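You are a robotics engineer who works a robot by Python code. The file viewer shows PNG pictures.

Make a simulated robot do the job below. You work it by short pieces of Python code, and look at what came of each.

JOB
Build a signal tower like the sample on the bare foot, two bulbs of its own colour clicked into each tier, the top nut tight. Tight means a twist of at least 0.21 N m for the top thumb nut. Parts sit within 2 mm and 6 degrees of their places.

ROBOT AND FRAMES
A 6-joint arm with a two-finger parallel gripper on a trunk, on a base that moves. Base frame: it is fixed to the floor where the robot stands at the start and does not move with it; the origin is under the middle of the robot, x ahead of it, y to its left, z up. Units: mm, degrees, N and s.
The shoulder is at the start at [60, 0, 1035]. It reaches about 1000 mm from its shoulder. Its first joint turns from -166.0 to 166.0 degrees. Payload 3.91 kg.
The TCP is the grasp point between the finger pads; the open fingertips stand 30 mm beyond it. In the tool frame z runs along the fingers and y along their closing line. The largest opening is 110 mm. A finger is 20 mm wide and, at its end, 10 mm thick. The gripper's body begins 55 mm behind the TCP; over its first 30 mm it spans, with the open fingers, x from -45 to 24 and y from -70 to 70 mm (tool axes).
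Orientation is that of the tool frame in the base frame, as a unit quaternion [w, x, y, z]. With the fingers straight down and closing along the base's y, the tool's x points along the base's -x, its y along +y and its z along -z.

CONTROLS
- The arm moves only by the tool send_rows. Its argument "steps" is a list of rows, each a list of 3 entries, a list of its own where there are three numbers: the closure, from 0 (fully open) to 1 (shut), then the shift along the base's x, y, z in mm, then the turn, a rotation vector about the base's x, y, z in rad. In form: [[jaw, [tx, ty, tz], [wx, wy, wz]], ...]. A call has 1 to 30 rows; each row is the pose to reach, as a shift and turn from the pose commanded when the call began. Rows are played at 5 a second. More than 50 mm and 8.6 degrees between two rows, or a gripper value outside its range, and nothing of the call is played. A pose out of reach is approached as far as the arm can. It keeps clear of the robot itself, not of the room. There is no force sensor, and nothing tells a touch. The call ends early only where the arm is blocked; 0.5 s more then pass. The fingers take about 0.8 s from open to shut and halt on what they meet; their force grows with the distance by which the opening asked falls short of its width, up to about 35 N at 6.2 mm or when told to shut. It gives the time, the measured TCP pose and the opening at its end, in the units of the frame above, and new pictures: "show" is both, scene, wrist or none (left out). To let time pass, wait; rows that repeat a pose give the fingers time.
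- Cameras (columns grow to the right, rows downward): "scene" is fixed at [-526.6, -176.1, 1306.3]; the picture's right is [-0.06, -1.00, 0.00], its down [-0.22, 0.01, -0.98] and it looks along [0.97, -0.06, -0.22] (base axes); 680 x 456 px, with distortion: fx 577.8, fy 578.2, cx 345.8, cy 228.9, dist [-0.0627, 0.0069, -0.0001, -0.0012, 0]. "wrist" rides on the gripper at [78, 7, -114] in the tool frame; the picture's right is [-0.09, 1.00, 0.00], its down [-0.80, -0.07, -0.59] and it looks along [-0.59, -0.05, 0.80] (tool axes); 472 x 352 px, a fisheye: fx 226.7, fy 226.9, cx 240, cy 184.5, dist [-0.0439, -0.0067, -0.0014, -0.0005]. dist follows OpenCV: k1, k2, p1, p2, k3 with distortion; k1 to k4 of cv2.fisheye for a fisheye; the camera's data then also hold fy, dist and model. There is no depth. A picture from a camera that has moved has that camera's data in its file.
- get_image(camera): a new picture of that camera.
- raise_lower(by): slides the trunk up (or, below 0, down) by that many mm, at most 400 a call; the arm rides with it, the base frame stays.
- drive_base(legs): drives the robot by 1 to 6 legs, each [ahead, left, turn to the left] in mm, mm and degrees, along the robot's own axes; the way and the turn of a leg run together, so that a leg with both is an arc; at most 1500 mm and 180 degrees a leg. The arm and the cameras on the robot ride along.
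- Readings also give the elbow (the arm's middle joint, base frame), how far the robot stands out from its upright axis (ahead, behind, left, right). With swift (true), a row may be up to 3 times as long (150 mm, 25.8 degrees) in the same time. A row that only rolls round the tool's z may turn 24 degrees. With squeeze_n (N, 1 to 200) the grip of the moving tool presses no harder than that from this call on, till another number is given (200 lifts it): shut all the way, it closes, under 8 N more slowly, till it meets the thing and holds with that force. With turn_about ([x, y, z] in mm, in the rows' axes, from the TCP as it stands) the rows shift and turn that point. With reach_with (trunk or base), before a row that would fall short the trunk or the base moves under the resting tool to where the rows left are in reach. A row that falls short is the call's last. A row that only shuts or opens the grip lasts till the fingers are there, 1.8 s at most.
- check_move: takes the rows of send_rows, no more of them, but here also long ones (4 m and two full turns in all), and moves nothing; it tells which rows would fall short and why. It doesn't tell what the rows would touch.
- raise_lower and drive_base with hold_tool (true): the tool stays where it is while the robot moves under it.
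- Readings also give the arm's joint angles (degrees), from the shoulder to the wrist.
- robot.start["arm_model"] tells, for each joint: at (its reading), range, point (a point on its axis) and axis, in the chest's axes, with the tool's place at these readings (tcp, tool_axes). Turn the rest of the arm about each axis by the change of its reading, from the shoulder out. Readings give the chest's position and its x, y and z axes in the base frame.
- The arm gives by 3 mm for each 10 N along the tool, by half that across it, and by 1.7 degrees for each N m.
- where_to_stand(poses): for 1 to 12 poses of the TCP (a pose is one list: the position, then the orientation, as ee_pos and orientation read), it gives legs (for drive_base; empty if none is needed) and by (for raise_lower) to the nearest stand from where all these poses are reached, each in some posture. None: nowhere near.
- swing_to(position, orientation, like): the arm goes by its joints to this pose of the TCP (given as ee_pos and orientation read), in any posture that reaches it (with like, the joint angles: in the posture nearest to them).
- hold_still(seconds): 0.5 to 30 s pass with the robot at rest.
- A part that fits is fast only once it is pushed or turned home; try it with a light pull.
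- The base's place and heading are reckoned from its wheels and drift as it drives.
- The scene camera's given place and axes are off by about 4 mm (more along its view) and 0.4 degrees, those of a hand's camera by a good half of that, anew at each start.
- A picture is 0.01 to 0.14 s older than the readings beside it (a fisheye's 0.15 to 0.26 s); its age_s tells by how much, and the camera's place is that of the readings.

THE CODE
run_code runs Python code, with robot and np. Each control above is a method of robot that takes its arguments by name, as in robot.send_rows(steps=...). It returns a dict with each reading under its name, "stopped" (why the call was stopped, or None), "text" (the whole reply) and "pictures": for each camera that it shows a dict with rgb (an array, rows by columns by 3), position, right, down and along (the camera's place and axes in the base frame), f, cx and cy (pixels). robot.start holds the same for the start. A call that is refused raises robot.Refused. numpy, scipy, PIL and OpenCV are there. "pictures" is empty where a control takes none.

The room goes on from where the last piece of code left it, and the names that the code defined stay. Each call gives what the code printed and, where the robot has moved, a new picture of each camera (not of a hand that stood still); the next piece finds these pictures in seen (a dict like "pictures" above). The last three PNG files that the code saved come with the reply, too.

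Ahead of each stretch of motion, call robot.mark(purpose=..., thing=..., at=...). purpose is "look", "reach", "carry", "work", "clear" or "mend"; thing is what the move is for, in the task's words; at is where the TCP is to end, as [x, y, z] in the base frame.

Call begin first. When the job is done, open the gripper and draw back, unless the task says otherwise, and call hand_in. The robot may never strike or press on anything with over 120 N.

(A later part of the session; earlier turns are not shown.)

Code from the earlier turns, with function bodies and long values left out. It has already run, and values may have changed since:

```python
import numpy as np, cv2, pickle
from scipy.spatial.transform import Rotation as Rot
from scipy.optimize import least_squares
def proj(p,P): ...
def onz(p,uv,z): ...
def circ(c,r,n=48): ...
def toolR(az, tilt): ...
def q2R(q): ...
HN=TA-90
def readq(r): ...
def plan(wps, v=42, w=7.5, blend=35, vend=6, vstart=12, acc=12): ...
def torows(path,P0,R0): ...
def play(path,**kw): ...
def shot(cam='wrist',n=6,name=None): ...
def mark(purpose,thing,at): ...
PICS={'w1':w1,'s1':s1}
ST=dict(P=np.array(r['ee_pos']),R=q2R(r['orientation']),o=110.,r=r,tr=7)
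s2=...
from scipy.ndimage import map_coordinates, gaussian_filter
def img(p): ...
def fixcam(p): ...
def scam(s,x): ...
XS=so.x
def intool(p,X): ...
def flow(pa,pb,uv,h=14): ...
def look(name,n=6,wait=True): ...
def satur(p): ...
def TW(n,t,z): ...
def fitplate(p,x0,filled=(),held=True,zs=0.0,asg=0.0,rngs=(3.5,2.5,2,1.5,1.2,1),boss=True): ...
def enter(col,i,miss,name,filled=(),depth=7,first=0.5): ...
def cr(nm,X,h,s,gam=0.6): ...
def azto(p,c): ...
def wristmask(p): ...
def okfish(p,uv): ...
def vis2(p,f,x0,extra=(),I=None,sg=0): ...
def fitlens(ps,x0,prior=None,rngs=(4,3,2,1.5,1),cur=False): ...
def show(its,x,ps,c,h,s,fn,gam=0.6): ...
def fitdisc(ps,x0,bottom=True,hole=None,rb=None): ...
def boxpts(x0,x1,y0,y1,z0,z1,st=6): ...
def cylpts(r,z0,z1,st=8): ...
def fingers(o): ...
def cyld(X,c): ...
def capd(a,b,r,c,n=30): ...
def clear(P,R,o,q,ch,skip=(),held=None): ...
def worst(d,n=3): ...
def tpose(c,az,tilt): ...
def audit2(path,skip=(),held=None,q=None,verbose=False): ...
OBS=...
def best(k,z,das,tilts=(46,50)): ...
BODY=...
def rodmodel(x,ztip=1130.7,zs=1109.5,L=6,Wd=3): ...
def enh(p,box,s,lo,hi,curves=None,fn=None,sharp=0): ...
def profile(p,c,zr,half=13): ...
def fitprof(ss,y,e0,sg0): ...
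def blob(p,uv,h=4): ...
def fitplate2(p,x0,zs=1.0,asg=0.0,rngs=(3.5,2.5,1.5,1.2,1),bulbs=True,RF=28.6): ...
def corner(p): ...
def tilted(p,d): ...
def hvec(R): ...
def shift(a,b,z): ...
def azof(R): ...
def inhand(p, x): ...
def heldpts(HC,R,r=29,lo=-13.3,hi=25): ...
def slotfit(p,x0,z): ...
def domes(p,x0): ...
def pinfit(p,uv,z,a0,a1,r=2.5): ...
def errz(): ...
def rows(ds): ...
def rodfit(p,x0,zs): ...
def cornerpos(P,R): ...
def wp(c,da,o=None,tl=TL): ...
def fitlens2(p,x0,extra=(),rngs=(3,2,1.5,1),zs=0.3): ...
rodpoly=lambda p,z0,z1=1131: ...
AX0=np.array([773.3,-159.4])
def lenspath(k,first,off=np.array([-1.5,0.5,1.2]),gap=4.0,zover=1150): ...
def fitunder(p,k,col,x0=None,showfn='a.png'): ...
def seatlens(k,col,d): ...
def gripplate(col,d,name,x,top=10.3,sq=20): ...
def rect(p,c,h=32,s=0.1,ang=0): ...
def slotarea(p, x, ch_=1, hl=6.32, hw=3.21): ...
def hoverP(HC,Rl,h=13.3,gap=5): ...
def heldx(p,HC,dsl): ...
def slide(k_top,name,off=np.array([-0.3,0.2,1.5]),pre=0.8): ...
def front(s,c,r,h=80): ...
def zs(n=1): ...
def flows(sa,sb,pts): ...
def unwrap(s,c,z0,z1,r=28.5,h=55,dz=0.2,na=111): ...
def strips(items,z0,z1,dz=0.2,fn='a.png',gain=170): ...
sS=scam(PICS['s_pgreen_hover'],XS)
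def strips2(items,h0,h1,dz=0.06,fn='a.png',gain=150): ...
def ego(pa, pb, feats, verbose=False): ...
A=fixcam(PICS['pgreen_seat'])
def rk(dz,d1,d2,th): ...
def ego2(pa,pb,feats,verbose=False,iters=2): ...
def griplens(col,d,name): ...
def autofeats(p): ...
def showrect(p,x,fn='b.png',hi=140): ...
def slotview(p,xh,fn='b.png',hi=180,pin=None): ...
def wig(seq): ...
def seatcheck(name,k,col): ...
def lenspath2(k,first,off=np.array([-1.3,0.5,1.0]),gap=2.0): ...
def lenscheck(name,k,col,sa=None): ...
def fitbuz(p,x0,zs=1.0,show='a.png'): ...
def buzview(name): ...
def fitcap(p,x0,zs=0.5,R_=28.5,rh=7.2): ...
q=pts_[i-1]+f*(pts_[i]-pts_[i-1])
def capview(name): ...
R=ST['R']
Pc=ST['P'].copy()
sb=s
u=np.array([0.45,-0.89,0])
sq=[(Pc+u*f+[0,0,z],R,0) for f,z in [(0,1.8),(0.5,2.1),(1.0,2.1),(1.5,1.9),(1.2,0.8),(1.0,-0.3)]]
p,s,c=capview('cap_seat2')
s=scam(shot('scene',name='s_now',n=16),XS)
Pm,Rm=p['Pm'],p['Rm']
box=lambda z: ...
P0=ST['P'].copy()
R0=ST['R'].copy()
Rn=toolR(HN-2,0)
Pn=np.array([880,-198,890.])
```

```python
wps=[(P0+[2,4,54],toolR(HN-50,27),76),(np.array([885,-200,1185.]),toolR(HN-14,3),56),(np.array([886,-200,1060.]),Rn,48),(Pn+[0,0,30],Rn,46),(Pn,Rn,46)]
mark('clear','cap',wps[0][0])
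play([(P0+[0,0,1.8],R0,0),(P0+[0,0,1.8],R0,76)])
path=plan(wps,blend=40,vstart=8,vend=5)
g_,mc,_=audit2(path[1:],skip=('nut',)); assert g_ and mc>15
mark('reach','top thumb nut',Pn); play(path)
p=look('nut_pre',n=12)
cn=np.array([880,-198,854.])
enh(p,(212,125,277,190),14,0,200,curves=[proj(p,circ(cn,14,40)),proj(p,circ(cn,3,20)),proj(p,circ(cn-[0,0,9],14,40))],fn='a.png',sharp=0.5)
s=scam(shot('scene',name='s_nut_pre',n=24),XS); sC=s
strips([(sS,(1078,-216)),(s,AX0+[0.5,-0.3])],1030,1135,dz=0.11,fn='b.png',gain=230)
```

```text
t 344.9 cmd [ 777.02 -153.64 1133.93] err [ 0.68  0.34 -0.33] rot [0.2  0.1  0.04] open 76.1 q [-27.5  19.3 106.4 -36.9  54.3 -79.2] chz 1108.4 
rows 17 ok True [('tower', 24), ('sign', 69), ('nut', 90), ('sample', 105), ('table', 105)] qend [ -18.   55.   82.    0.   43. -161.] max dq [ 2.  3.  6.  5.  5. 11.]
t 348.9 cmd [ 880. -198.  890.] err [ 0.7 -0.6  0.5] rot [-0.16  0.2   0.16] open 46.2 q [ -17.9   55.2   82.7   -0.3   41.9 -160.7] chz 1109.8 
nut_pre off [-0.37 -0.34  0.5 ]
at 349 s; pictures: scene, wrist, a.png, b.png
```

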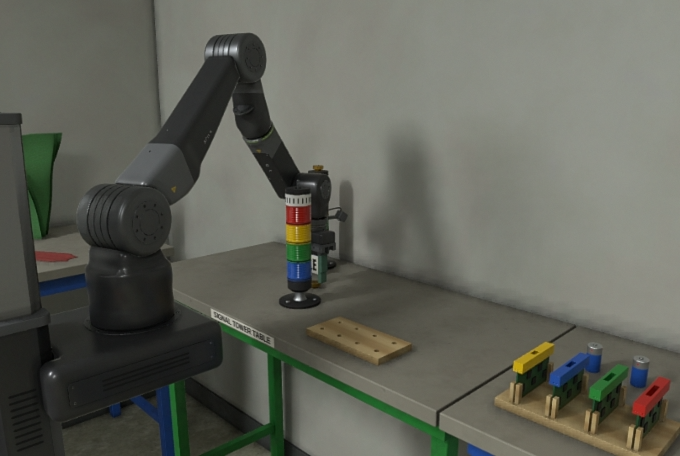

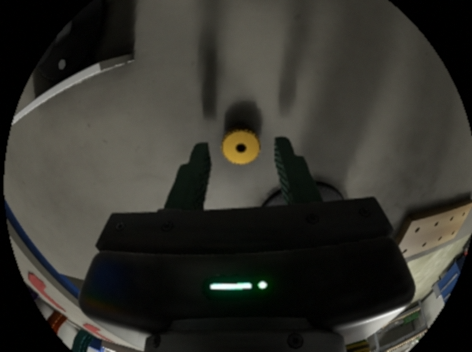

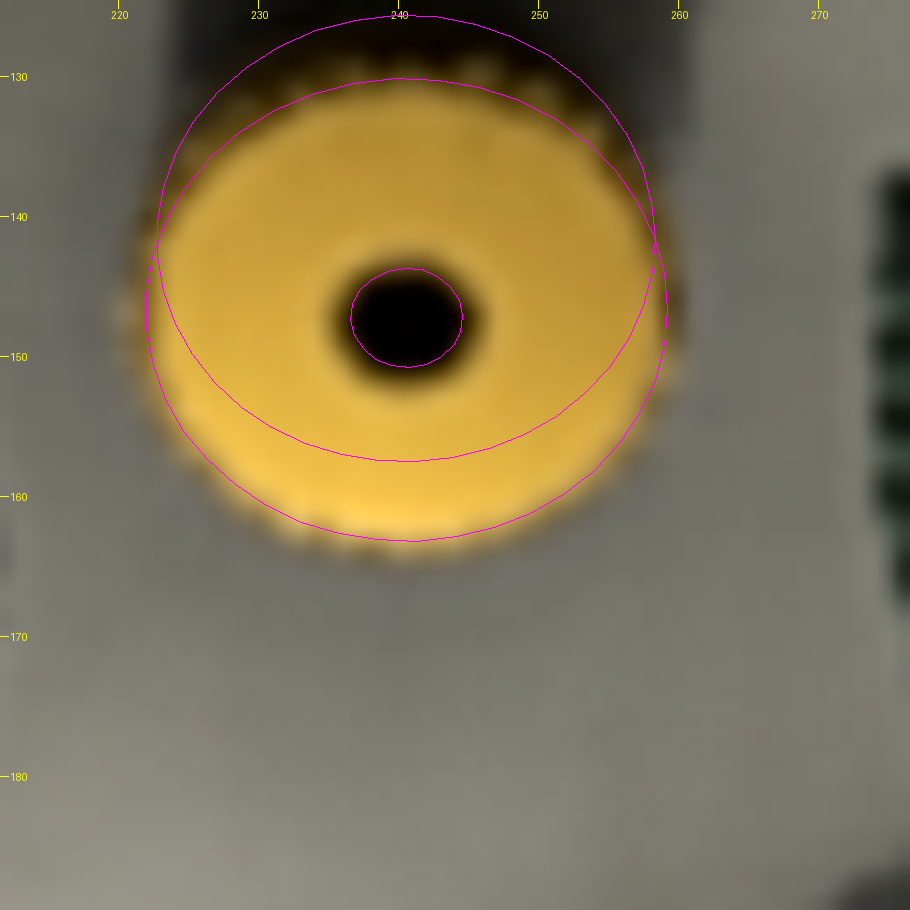

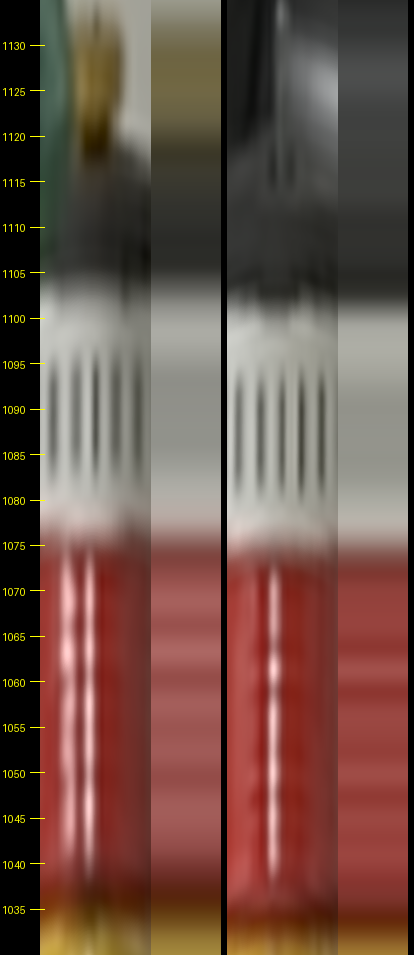

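```python
def holefit(p,X,r=3.6):
    L=img(p).mean(2); uv=proj(p,X)[0]
    # darkest blob near the prediction
    Ls=gaussian_filter(L,1.0); u0,v0=np.round(uv).astype(int); sub=Ls[v0-3:v0+4,u0-3:u0+4]; j,i=np.unravel_index(sub.argmin(),sub.shape); u0+=i-3; v0+=j-3
    rp=np.ptp(proj(p,circ(X,r,16)),axis=0).max()/2; h=int(rp+2); U,V=np.meshgrid(np.arange(u0-h,u0+h+1),np.arange(v0-h,v0+h+1)); sub=L[V,U]
    w=np.clip(np.percentile(sub,70)*0.75-sub,0,None)*(np.hypot(U-u0,V-v0)<=rp+1.8); return np.array([(w*U).sum(),(w*V).sum()])/w.sum()
obs=[]
for k in ['nut_pre','pred_pre','pred_grip','lred_pre','lred_grip','lgreen_pre','lgreen_grip','lyellow_pre','lyellow_grip']:
    q=PICS[k]; q=q if 'Pm' in q else fixcam(q); uv=holefit(q,cn); obs.append((q,uv)); print(k,uv.round(1),onz(q,uv,854).round(1))
r=least_squares(lambda X:np.concatenate([(proj(q,X)[0]-uv)*np.linalg.norm(q['position']-X)/227 for q,uv in obs]),cn); print(r.x,np.sqrt((r.fun**2).mean()))
for z in (853,854,855): print(z,intool(p,onz(p,obs[0][1],z)))
s=scam(PICS['s_cap_pre'],XS); u,v=proj(s,cn)[0].round()
enh(s,(u-12,v-8,u+12,v+12),36,0,170,curves=[proj(s,circ(cn,14.5,40)),front(s,cn-[0,0,8],14.5,90),front(s,cn-[0,0,14],8,90)],fn='a.png',sharp=0.5)
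s=scam(PICS['s_cap_seat2'],XS); cs_=np.array([1078,-216,1129.4]); u,v=proj(s,cs_)[0].round()
enh(s,(u-12,v-5,u+12,v+13),36,0,200,curves=[proj(s,circ(cs_,14.5,40)),front(s,cs_-[0,0,8],14.5,90),front(s,cs_-[0,0,14],8,90)],fn='b.png',sharp=0.5)
```

```text
nut_pre [240.6 147.6] [ 879.8 -197.8  854. ]
pred_pre [382.9 109.9] [ 879.6 -196.8  854. ]
pred_grip [390.8 105.9] [ 879.  -196.8  854. ]
lred_pre [429.5 200.2] [ 878.1 -197.6  854. ]
lred_grip [433.9 199.8] [ 878.  -197.4  854. ]
lgreen_pre [ 65.2 130. ] [ 877.3 -198.   854. ]
lgreen_grip [ 57.8 126.3] [ 877.8 -198.9  854. ]
lyellow_pre [130.   42.1] [ 876.3 -195.9  854. ]
lyellow_grip [128.5  35.9] [ 876.9 -198.   854. ]
[ 877.87 -197.54  853.77] 0.8603339621217587
853 [-0.91 -0.68 37.5 ]
854 [-0.4  -0.64 36.5 ]
855 [ 0.11 -0.6  35.5 ]
at 349 s; pictures: a.png, b.png
```

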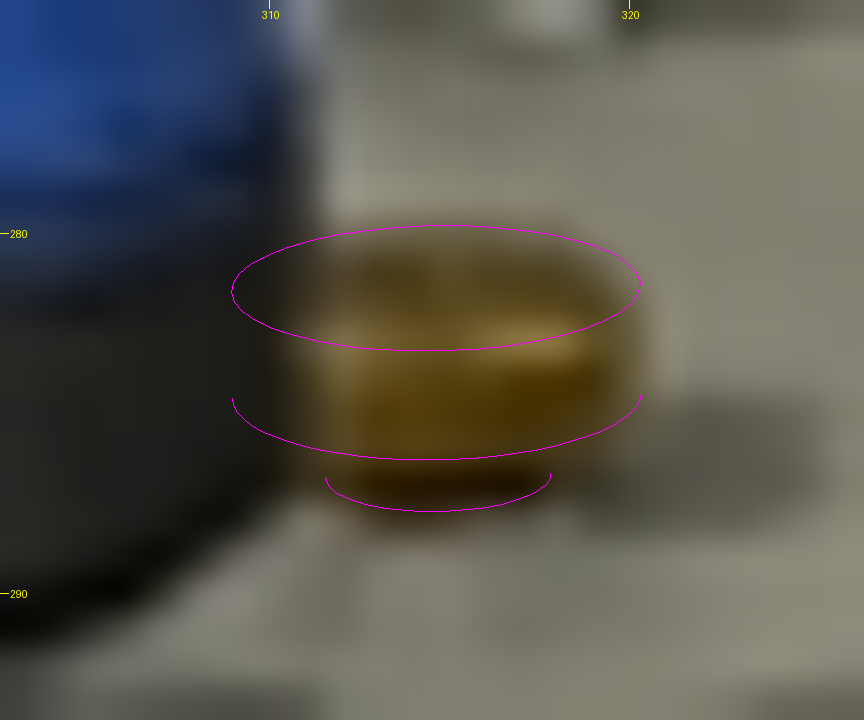

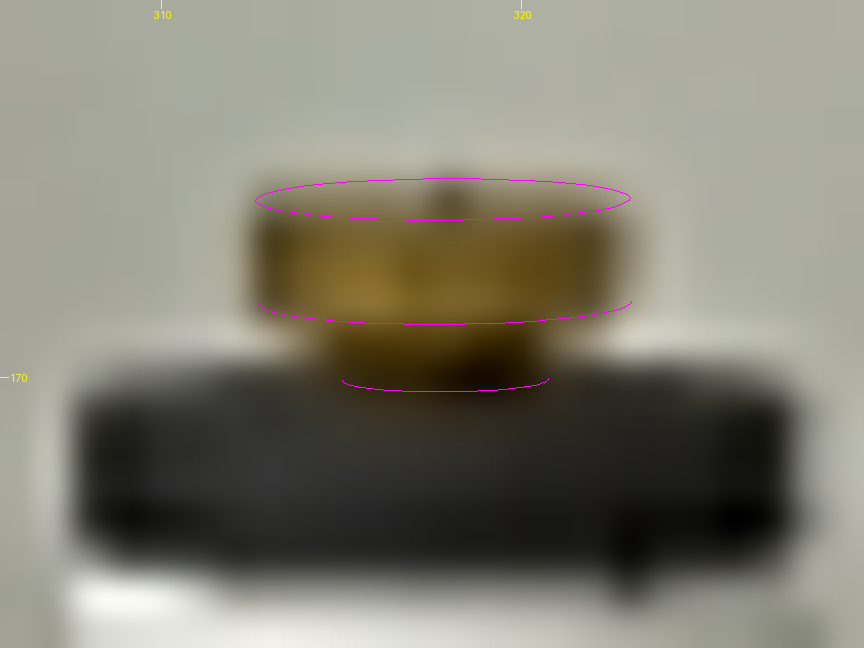

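```python
P0=ST['P'].copy(); R=ST['R']; tgt=P0+R[:,0]*(-0.4)+R[:,1]*(-0.6)+[0,0,-15.5]
mark('reach','top thumb nut',tgt)
play([(P0+(tgt-P0)*0.5,R,43),(P0+(tgt-P0)*0.9,R,40),(tgt,R,37),(tgt,R,0)],squeeze_n=20)
p=look('nut_grip',n=14); print('opening',ST['r']['opening'])
uv=holefit(p,cn); print(uv,[(z,intool(p,onz(p,uv,z)).round(2)) for z in (853,854,855)])
c=onz(p,uv,854)
enh(p,(210,128,275,193),14,0,220,curves=[proj(p,circ(c,14.5,40)),proj(p,circ(c,3.5,20))],fn='a.png',sharp=0.5)
s=scam(shot('scene',name='s_nut_grip',n=16),XS); u,v=proj(s,cn)[0].round()
enh(s,(u-14,v-14,u+14,v+10),32,0,170,fn='b.png',sharp=0.5)
```

```text
t 351.3 cmd [ 880.22 -197.31  874.5 ] err [-0.52  1.21  1.  ] rot [-0.2  -0.16  0.16] open 27.8 q [ -18.    56.7   82.7   -0.1   40.4 -160.7] chz 1109.8 
nut_grip off [-1.03  0.11  0.94]
opening 27.8
[241.73 156.25] [(853, array([-0.05,  0.16, 22.44])), (854, array([ 0.51,  0.2 , 21.44])), (855, array([ 1.07,  0.24, 20.45]))]
at 352 s; pictures: scene, wrist, a.png, b.png
```

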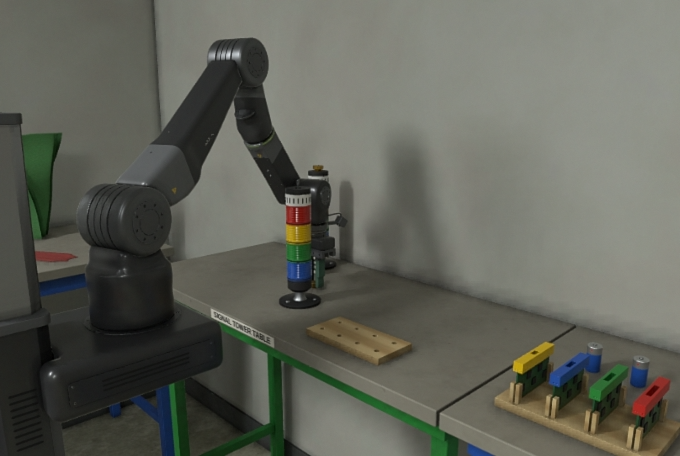

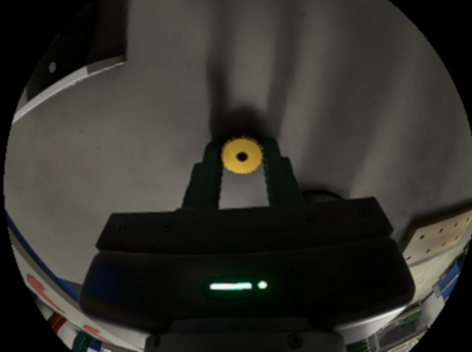

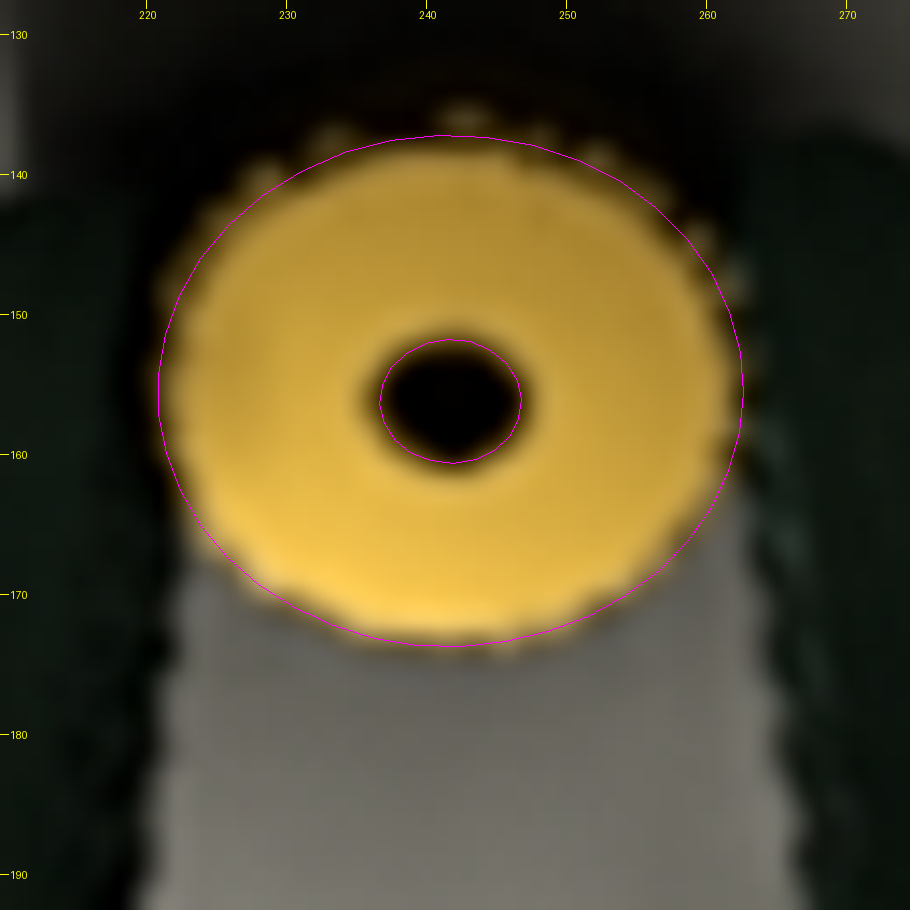

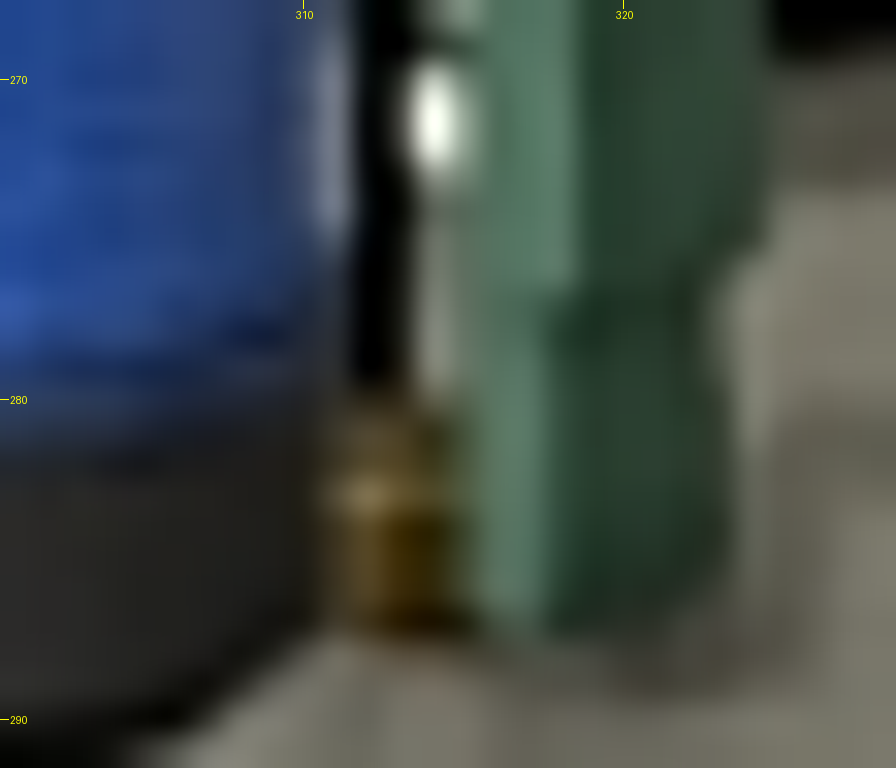

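```python
HC=intool(p,onz(p,holefit(p,cn),854)); print(HC); NH=14.0
OBS.pop('nut',None)
P0=ST['P'].copy(); R0=ST['R'].copy(); AZN=-38.0; Rl=toolR(AZN,0)
TIP=np.array([774.0,-159.8,1130.8])
Ph=TIP+[0,0,3+NH]-Rl@HC-np.array([-1.0,0.3,1.2]); print(Ph)
held=HC+np.r_[circ([0,0,0],14.5,24),circ([0,0,-NH],9,24)]@R0
wps=[(P0+[0,0,60],R0,None),(np.array([876,-196,1080.]),R0,None),(np.array([850,-187,1184.]),toolR(-48,0),None),(Ph+[0,0,14],Rl,None),(Ph,Rl,None)]
path=plan(wps,blend=35,vstart=6,vend=4)
print(len(path),audit2(path,held=held,verbose=True))
print([(np.round(P+R@HC-[0,0,NH],0).tolist()) for P,R,o in path[-6:]])
```

```text
[ 0.51  0.2  21.44]
[ 774.72 -159.63 1168.04]
[ 880. -197.  886.] [ -18.   56.   82.    0.   42. -161.] [('tower', 30), ('sign', 69), ('table', 101)]
[ 880. -197.  908.] [ -18.   53.   82.    0.   44. -161.] [('tower', 30), ('sign', 70), ('sample', 106)]
[ 880. -197.  941.] [ -18.   50.   82.    0.   48. -161.] [('tower', 29), ('sign', 74), ('sample', 107)]
[ 879. -197.  981.] [ -18.   46.   82.    0.   52. -161.] [('tower', 28), ('sign', 94), ('wall', 112)]
[ 878. -197. 1021.] [ -18.   42.   80.    0.   57. -161.] [('tower', 27), ('wall', 113), ('sample', 114)]
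[ 876. -196. 1061.] [ -18.   39.   79.    0.   62. -161.] [('tower', 26), ('wall', 115), ('sample', 116)]
[ 871. -194. 1100.] [ -18.   35.   77.    0.   67. -162.] [('tower', 46), ('wall', 120), ('sample', 125)]
[ 861. -191. 1139.] [ -17.   32.   76.    0.   72. -163.] [('tower', 43), ('wall', 129), ('sample', 147)]
[ 848. -186. 1172.] [ -17.   28.   76.    0.   76. -165.] [('tower', 41), ('wall', 141), ('sample', 173)]
[ 825. -178. 1183.] [ -16.   25.   78.    0.   76. -169.] [('tower', 38), ('wall', 163), ('sample', 199)]
[ 800. -169. 1183.] [ -15.   22.   83.    0.   75. -173.] [('tower', 21), ('wall', 185), ('sample', 227)]
[ 781. -162. 1182.] [ -15.   20.   86.    0.   75. -177.] [('tower', 16), ('wall', 203), ('sample', 248)]
[ 775. -160. 1175.] [ -15.   19.   87.    0.   73. -178.] [('tower', 9), ('wall', 209), ('sample', 251)]
[ 775. -160. 1168.] [ -15.   20.   88.    0.   72. -178.] [('tower', 2), ('wall', 209), ('sample', 247)]
rows 14 ok False [('tower', 2), ('sign', 69), ('table', 101), ('sample', 106), ('wall', 111)] qend [ -15.   20.   88.    0.   72. -178.] max dq [1. 4. 4. 0. 5. 4.]
14 (False, np.float64(1.599999999999909), array([ -14.51,   19.68,   88.19,    0.03,   72.07, -177.61]))
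[[848.0, -187.0, 1136.0], [825.0, -178.0, 1147.0], [800.0, -169.0, 1147.0], [781.0, -162.0, 1147.0], [775.0, -160.0, 1140.0], [775.0, -160.0, 1133.0]]
at 352 s; pictures: none, as the robot has not moved
```

```python
AZN=-49.0; Rl=toolR(AZN,0)
Ph=TIP+[0,0,3+NH]-Rl@HC-np.array([-0.8,0.3,1.0])
wps=[(P0+[0,0,60],R0,None),(np.array([878,-197,1080.]),R0,None),(np.array([850,-187,1184.]),toolR(-50.5,0),None),(Ph+[0,0,14],Rl,None),(Ph,Rl,None)]
path=plan(wps,blend=35,vstart=6,vend=4)
g_,mc,q=audit2(path,held=held); assert g_
mark('carry','top thumb nut',Ph); play(path)
def nutview(name,n=14):
    p=look(name,n=n); c=p['Pm']+p['Rm']@HC; print('nut top by grip',c,'bottom',c[2]-NH)
    s=scam(shot('scene',name='s_'+name,n=20),XS); u,v=proj(s,TIP)[0].round()
    enh(s,(u-16,v-16,u+16,v+18),28,0,200,fn='b.png',sharp=0.5,curves=[front(s,c-[0,0,NH],9,90),front(s,c-[0,0,8],14.5,90),proj(s,[TIP,TIP-[0,0,17]])])
    return p,s,c
p,s,c=nutview('nut_hover')
CT=1112.9
cap=np.array([774,-159.8,CT])
enh(p,(198,100,288,195),11,0,120,curves=[proj(p,circ(cap,28.5,60)),proj(p,circ(cap,7,30)),proj(p,circ(c,14.5,40))],fn='a.png',sharp=0.5)
```

```text
rows 14 ok True [('tower', 2), ('sign', 69), ('table', 101), ('sample', 106), ('wall', 111)] qend [ -15.   20.   88.    0.   72. -167.] max dq [1. 4. 4. 0. 5. 1.]
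t 354.9 cmd [ 774.62 -159.58 1168.24] err [-0.22  0.98  0.96] rot [ 0.    0.   -0.29] open 27.8 q [ -14.7   19.5   88.     0.    72.5 -166.2] chz 1109.2 
nut_hover off [-0.79  0.68  2.07]
nut top by grip [ 774.03 -159.43 1148.87] bottom 1134.8741864916005
at 355 s; pictures: scene, wrist, b.png, a.png
```

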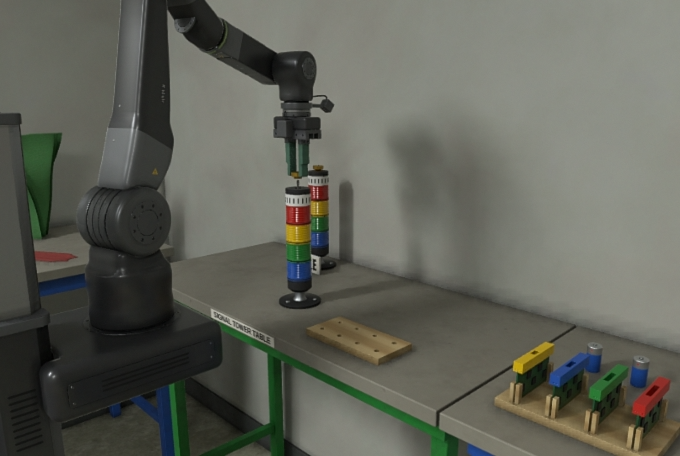

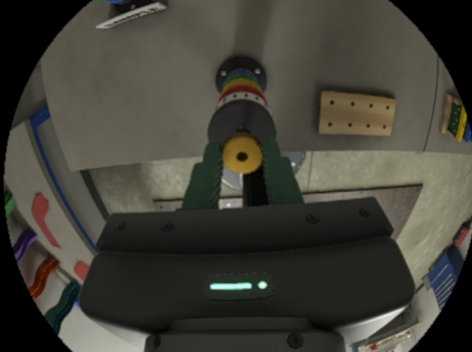

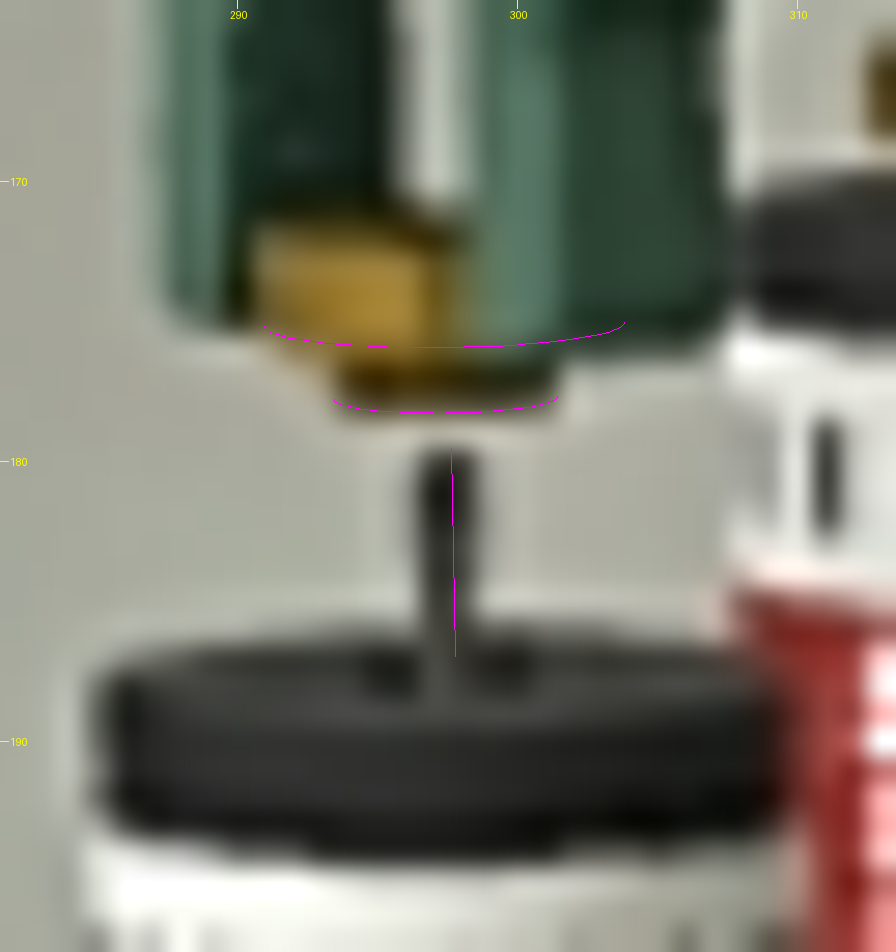

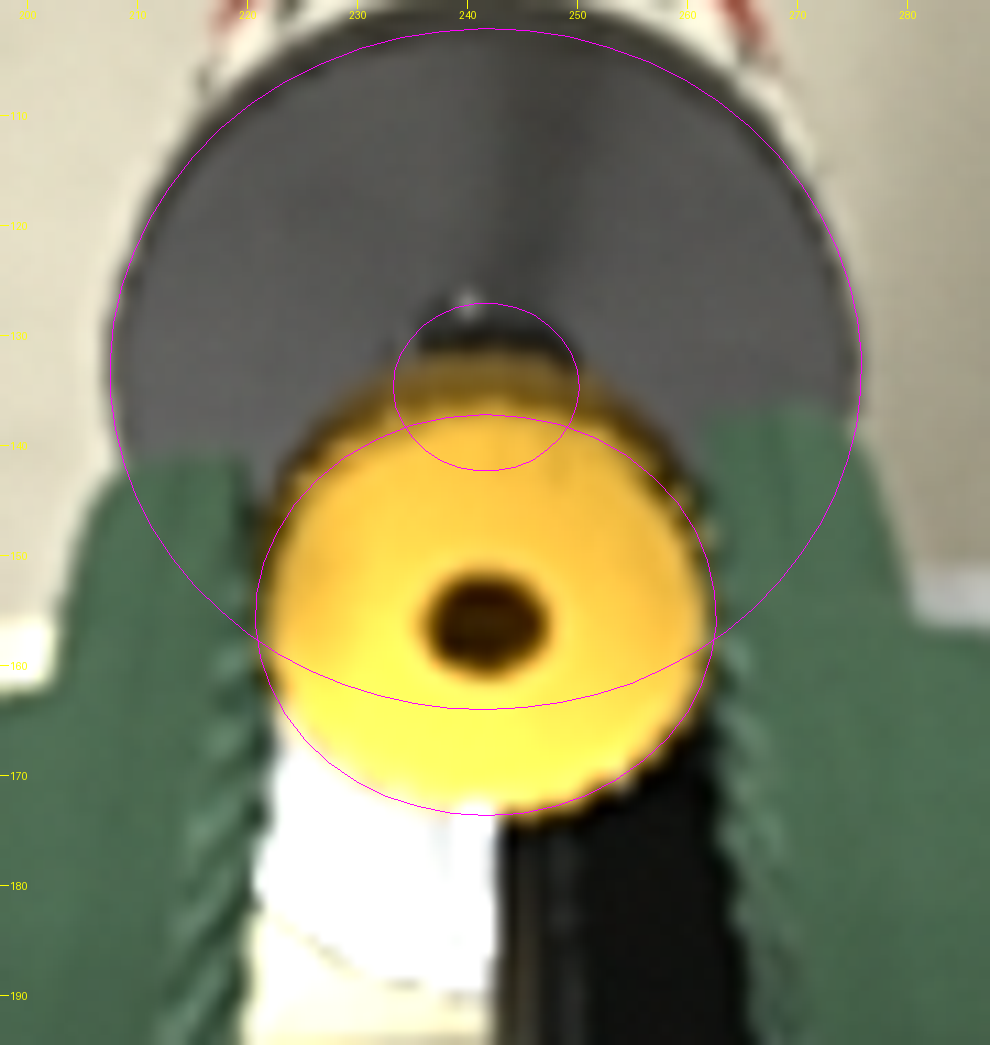

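```python
sh_=s; ph_=p; R=ST['R']; P1=ST['P'].copy()
mark('carry','top thumb nut',P1+[0,0,-10])
play([(P1+[0,-0.1,z],R,0) for z in (-2.5,-5,-7)])
def sdrop(s0_,uv=(297,127),h=14,n=4):
    s=scam(shot('scene',n=n),XS); I0=img(s0_).mean(2).astype(np.float32); I1=img(s).mean(2).astype(np.float32); u,v=uv
    m=cv2.matchTemplate(I1[v-h-3:v+h+16,u-h-4:u+h+5],I0[v-h:v+h+1,u-h:u+h+1],cv2.TM_CCOEFF_NORMED); j,i=np.unravel_index(m.argmax(),m.shape)
    q=dict(s); q['rgb']=np.roll(np.roll(s['rgb'],-(j-3),0),-(i-4),1)
    for k in list(q):
        if k not in ('rgb',) and isinstance(q[k],np.ndarray) and q[k].ndim==3: q[k]=np.roll(np.roll(q[k],-(j-3),0),-(i-4),1)
    d=flow(s0_,q,uv,h=h)+[i-4,j-3]; sc=abs(proj(s,[774,-160,1240])[0][1]-proj(s,[774,-160,1250])[0][1])/10
    return d/sc
d=sdrop(sh_); print('moved (right,down) mm',d,'errz',errz())
tot=7
while d[1]>tot-1.3 and tot<21:
    tot+=3; play([(P1+[0,-0.1,-tot+1.5],R,0),(P1+[0,-0.1,-tot],R,0)]); d=sdrop(sh_); print(tot,'moved',d,'errz',errz())
p,s,c=nutview('nut_on')
enh(p,(198,100,288,195),11,0,200,curves=[proj(p,circ(cap,28.5,60)),proj(p,circ(c,14.5,40))],fn='a.png',sharp=0.5)
```

```text
t 356.3 cmd [ 774.62 -159.68 1161.24] err [-0.32  1.18  0.66] rot [ 0.    0.   -0.29] open 27.8 q [ -14.6   20.    88.8    0.    71.1 -166.2] chz 1109.2 
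moved (right,down) mm [0.56 8.88] errz 0.655944406618346
t 357.0 cmd [ 774.62 -159.68 1158.24] err [-0.02  0.68 -0.14] rot [ 0.    0.   -0.29] open 27.8 q [ -14.5   20.2   89.     0.1   70.8 -166.4] chz 1109.3 
10 moved [ 0.63 11.11] errz -0.14405559338183593
t 357.6 cmd [ 774.62 -159.68 1155.24] err [-0.92  0.68  1.76] rot [ 0.    0.   -0.29] open 27.8 q [ -14.5   20.3   89.3    0.2   70.3 -166.4] chz 1109.2 
13 moved [ 0.59 13.64] errz 1.755944406618255
t 358.4 cmd [ 774.62 -159.68 1152.24] err [-0.82  0.38  0.46] rot [ 0.16 -0.2  -0.29] open 28.2 q [ -14.5   20.5   89.6    0.2   69.8 -166.4] chz 1109.2 
16 moved [ 0.31 17.33] errz 0.4559444066183005
t 358.9 cmd [ 774.62 -159.68 1149.24] err [-0.82  0.48  3.46] rot [ 0.06 -0.15 -0.29] open 28.0 q [ -14.5   20.5   89.6    0.3   69.7 -166.5] chz 1110.2 
19 moved [ 0.23 17.42] errz 3.4559444066183005
Traceback (most recent call last):
  File "code184", line 16, in <module>
    p,s,c=nutview('nut_on')
          ~~~~~~~^^^^^^^^^^
  File "code183", line 8, in nutview
    p=look(name,n=n); c=p['Pm']+p['Rm']@HC; print('nut top by grip',c,'bottom',c[2]-NH)
  File "code26", line 4, in look
    p=fixcam(shot(name=name,n=n)); print(name,'off',p['off'])
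ValueError: matmul: Input operand 1 does not have enough dimensions (has 0, gufunc core with signature (n?,k),(k,m?)->(n?,m?) requires 1)
at 359 s; pictures: scene, wrist
```

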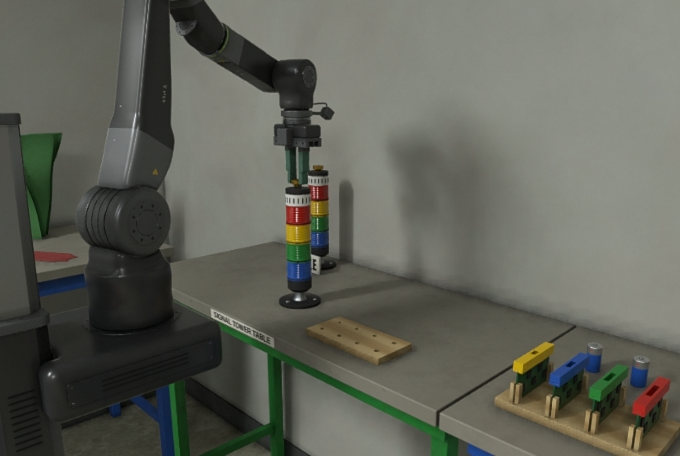

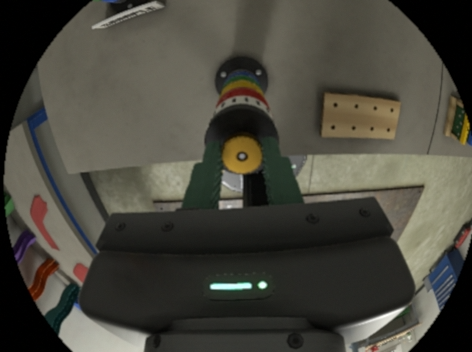

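```python
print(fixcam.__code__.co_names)
CT=ph_['Rm'].T@(ph_['position']-ph_['Pm']); print(CT,A['Rm'].T@(A['position']-A['Pm']))
CAPT=1112.9
p=fixcam(shot(name='nut_on',n=14)); c=p['Pm']+p['Rm']@HC; print(p['off'],c,c[2]-NH)
s=scam(shot('scene',name='s_nut_on',n=24),XS); u,v=proj(s,TIP)[0].round()
enh(s,(u-16,v-16,u+16,v+18),28,0,200,fn='b.png',sharp=0.5,curves=[front(s,c-[0,0,NH],9,90),front(s,c-[0,0,8],14.5,90),proj(s,circ(cap,28.5,50))])
enh(p,(205,112,280,185),13,0,220,curves=[proj(p,circ(cap,28.5,60)),proj(p,circ(c,14.5,40)),proj(p,circ(TIP,2.5,20))],fn='a.png',sharp=0.5)
print(ST['r']['text'])
```

```text
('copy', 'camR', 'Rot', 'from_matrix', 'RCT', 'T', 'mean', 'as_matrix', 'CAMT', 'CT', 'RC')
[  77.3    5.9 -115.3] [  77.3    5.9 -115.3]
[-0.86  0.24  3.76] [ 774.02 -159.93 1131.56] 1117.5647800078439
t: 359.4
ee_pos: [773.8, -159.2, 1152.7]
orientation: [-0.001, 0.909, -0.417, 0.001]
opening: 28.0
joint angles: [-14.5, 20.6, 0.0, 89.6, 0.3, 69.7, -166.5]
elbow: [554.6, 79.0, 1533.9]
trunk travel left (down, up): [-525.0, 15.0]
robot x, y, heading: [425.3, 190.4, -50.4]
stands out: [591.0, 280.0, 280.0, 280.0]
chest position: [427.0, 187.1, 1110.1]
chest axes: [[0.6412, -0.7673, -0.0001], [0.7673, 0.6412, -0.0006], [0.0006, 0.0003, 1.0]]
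at 359 s; pictures: b.png, a.png
```

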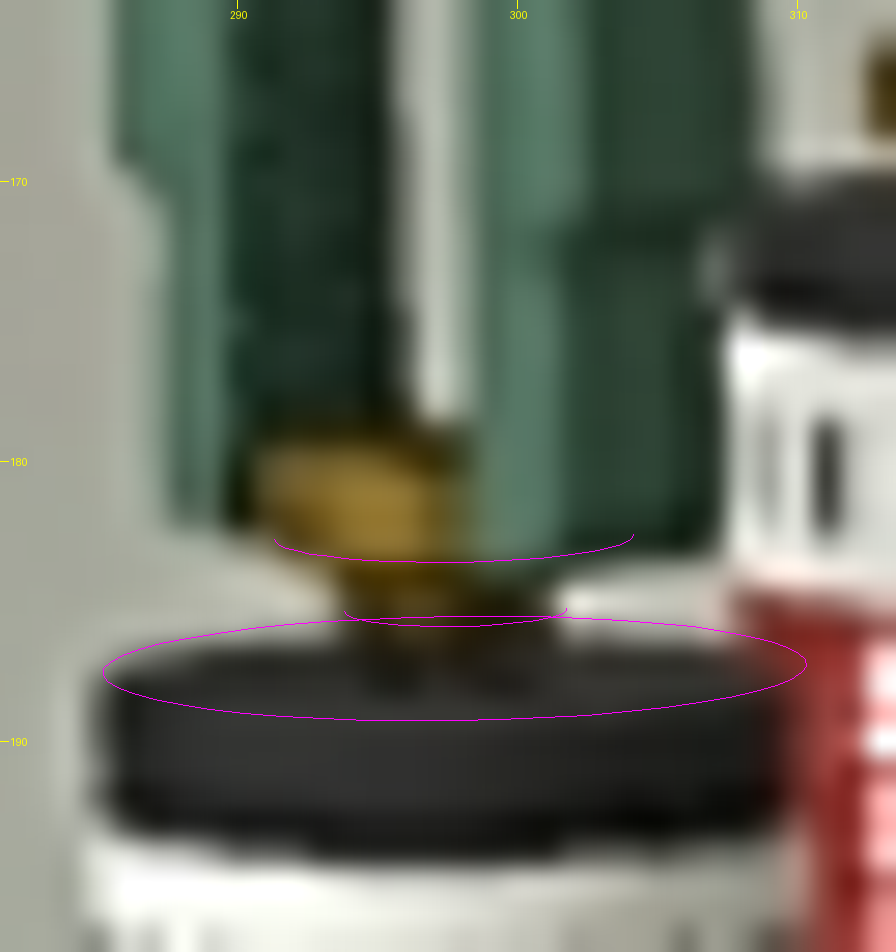

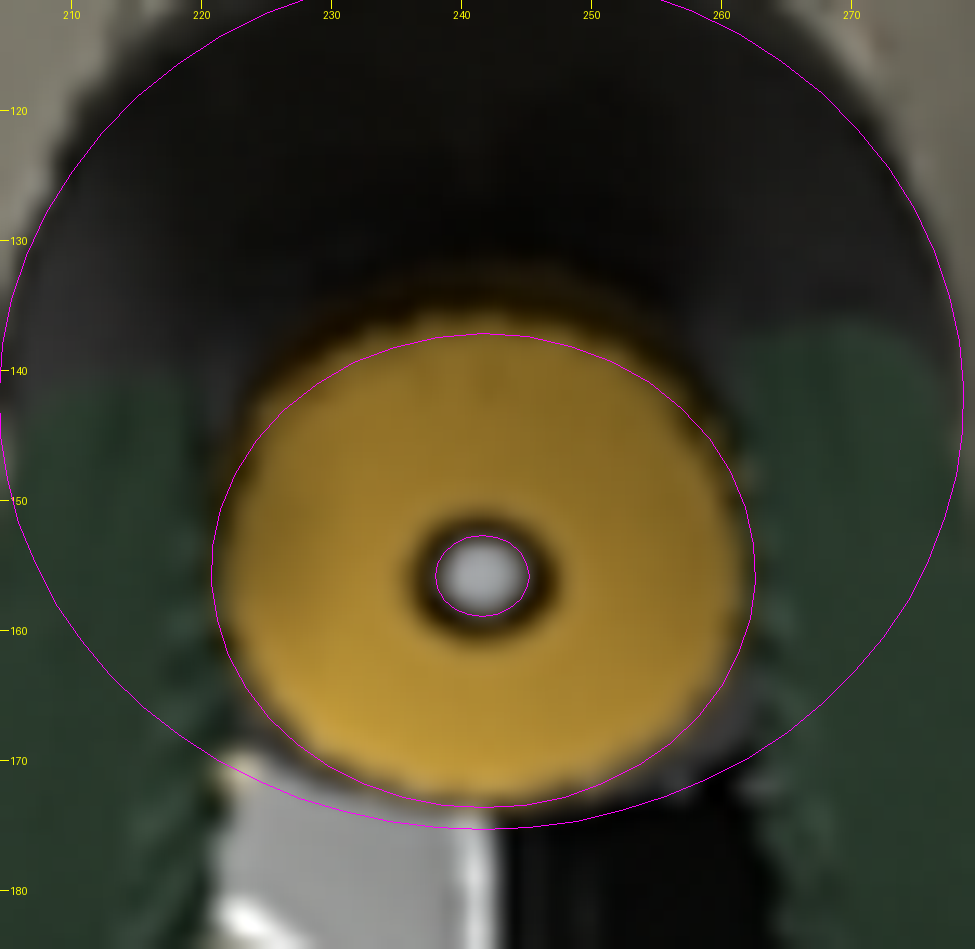

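```python
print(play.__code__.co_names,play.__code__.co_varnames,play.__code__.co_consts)
def rollrows(total,o,ramp=(8,16),step=23.5,end=(16,8)):
    sg=np.sign(total); T=abs(total); mid=T-sum(ramp)-sum(end); n=int(np.ceil(mid/step))
    A_=np.cumsum(list(ramp)+[mid/n]*n+list(end))*sg
    P0=ST['P'].copy(); R0=ST['R'].copy()
    return [(P0,Rot.from_rotvec([0,0,-np.radians(a)]).as_matrix()@R0,o) for a in A_]   # positive = clockwise from above
path=rollrows(332,0)
steps=[[1.0,[0,0,0],Rot.from_matrix(R_@ST['R'].T).as_rotvec().tolist()] for P_,R_,o in path]
print(len(steps)); print(robot.check_move(steps=steps)['text'])
```

```text
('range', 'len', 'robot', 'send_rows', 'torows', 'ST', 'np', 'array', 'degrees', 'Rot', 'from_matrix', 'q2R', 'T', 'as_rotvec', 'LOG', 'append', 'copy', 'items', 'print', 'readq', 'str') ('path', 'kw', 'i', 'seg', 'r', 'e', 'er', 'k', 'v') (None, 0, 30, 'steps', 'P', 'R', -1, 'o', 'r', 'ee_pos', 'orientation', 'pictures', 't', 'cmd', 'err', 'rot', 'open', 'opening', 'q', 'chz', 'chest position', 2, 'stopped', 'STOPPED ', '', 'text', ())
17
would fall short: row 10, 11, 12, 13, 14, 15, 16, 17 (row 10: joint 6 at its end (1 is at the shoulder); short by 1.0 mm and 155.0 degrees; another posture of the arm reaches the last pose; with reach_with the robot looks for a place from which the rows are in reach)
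at 359 s; pictures: scene, wrist
```

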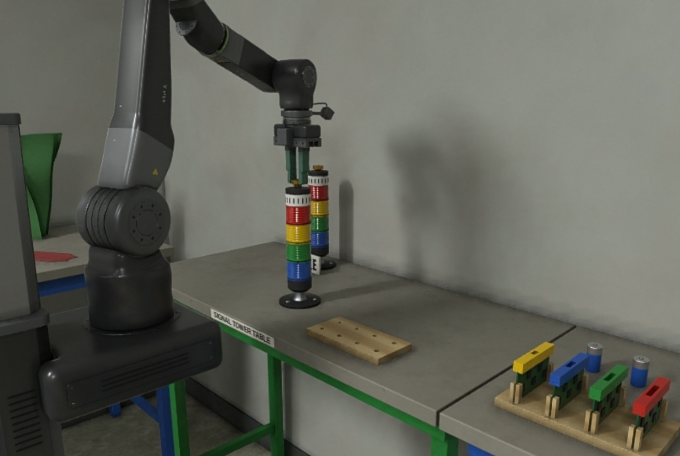

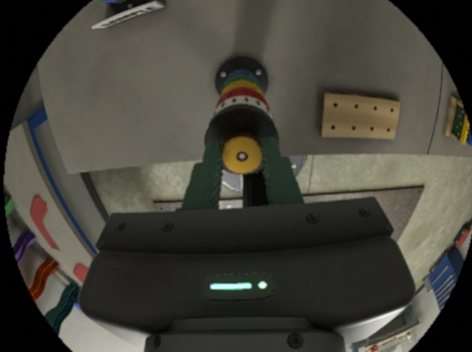

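```python
def rollangles(total,ramp=(8,16),step=23.5,end=(16,8)):
    sg=np.sign(total); T=abs(total); mid=T-sum(ramp)-sum(end); n=int(np.ceil(mid/step))
    return np.cumsum(list(ramp)+[mid/n]*n+list(end))*sg
steps=[[1.0,[0,0,0],[0,0,-float(np.radians(a))]] for a in rollangles(332)]
print(robot.check_move(steps=steps)['text'])
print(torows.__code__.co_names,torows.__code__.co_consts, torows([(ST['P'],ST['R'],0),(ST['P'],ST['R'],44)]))
```

```text
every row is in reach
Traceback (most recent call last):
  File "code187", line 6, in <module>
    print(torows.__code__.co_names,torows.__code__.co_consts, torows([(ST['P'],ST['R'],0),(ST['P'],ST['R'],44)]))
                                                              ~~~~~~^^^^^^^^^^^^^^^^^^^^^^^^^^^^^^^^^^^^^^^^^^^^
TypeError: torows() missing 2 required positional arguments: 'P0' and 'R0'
at 359 s; pictures: scene, wrist
```

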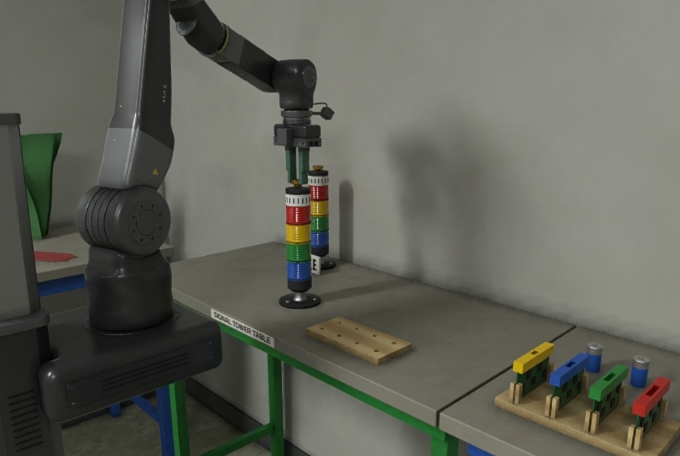

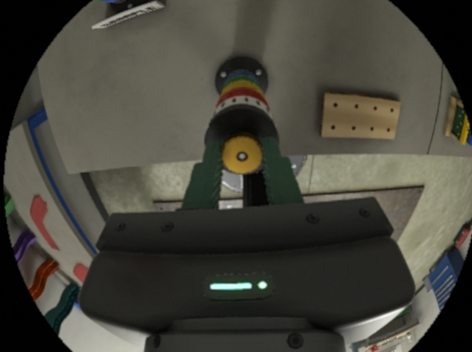

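```python
def roll(seq,**kw):
    # seq: (opening, shift xyz, clockwise angle) from the pose at the call's start
    steps=[[float(np.clip(1-o/110,0,1)),[float(v) for v in d],[0,0,-float(np.radians(a))]] for o,d,a in seq]
    r=robot.send_rows(steps=steps,**kw); o,d,a=seq[-1]
    ST['P']=ST['P']+np.array(d,float); ST['R']=Rot.from_rotvec([0,0,-np.radians(a)]).as_matrix()@ST['R']; ST['o']=o; ST['r']=r
    Rm=q2R(r['orientation']); er=np.degrees(Rot.from_matrix(Rm@ST['R'].T).as_rotvec())
    print('cmd',ST['P'],'err',np.array(r['ee_pos'])-ST['P'],'rot',er.round(2),'open',r['opening'],'q',readq(r),'STOPPED '+str(r['stopped']) if r['stopped'] else '')
    return r
s_on=s; p_on=p
mark('work','top thumb nut',ST['P'])
r=roll([(0,(0,0,0),a) for a in rollangles(332)])
p,s,c=nutview('nut_t1')
print('hand moved',sdrop(s_on,uv=(294,98),h=10,n=8))
enh(p,(205,112,280,185),13,0,220,curves=[proj(p,circ(cap,28.5,60)),proj(p,circ(c,14.5,40)),proj(p,circ(TIP,2.5,20))],fn='a.png',sharp=0.5)
```

```text
cmd [ 774.62 -159.68 1149.24] err [-1.22  1.38  3.06] rot [ 0.11 -0.02  0.13] open 27.9 q [-14.5  20.7  89.7   0.2  69.6 165.3] 
nut_t1 off [-0.74  0.89  3.12]
nut top by grip [ 774.32 -159.13 1130.92] bottom 1116.921865955352
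hand moved [-0.1   1.46]
at 364 s; pictures: scene, wrist, b.png, a.png
```

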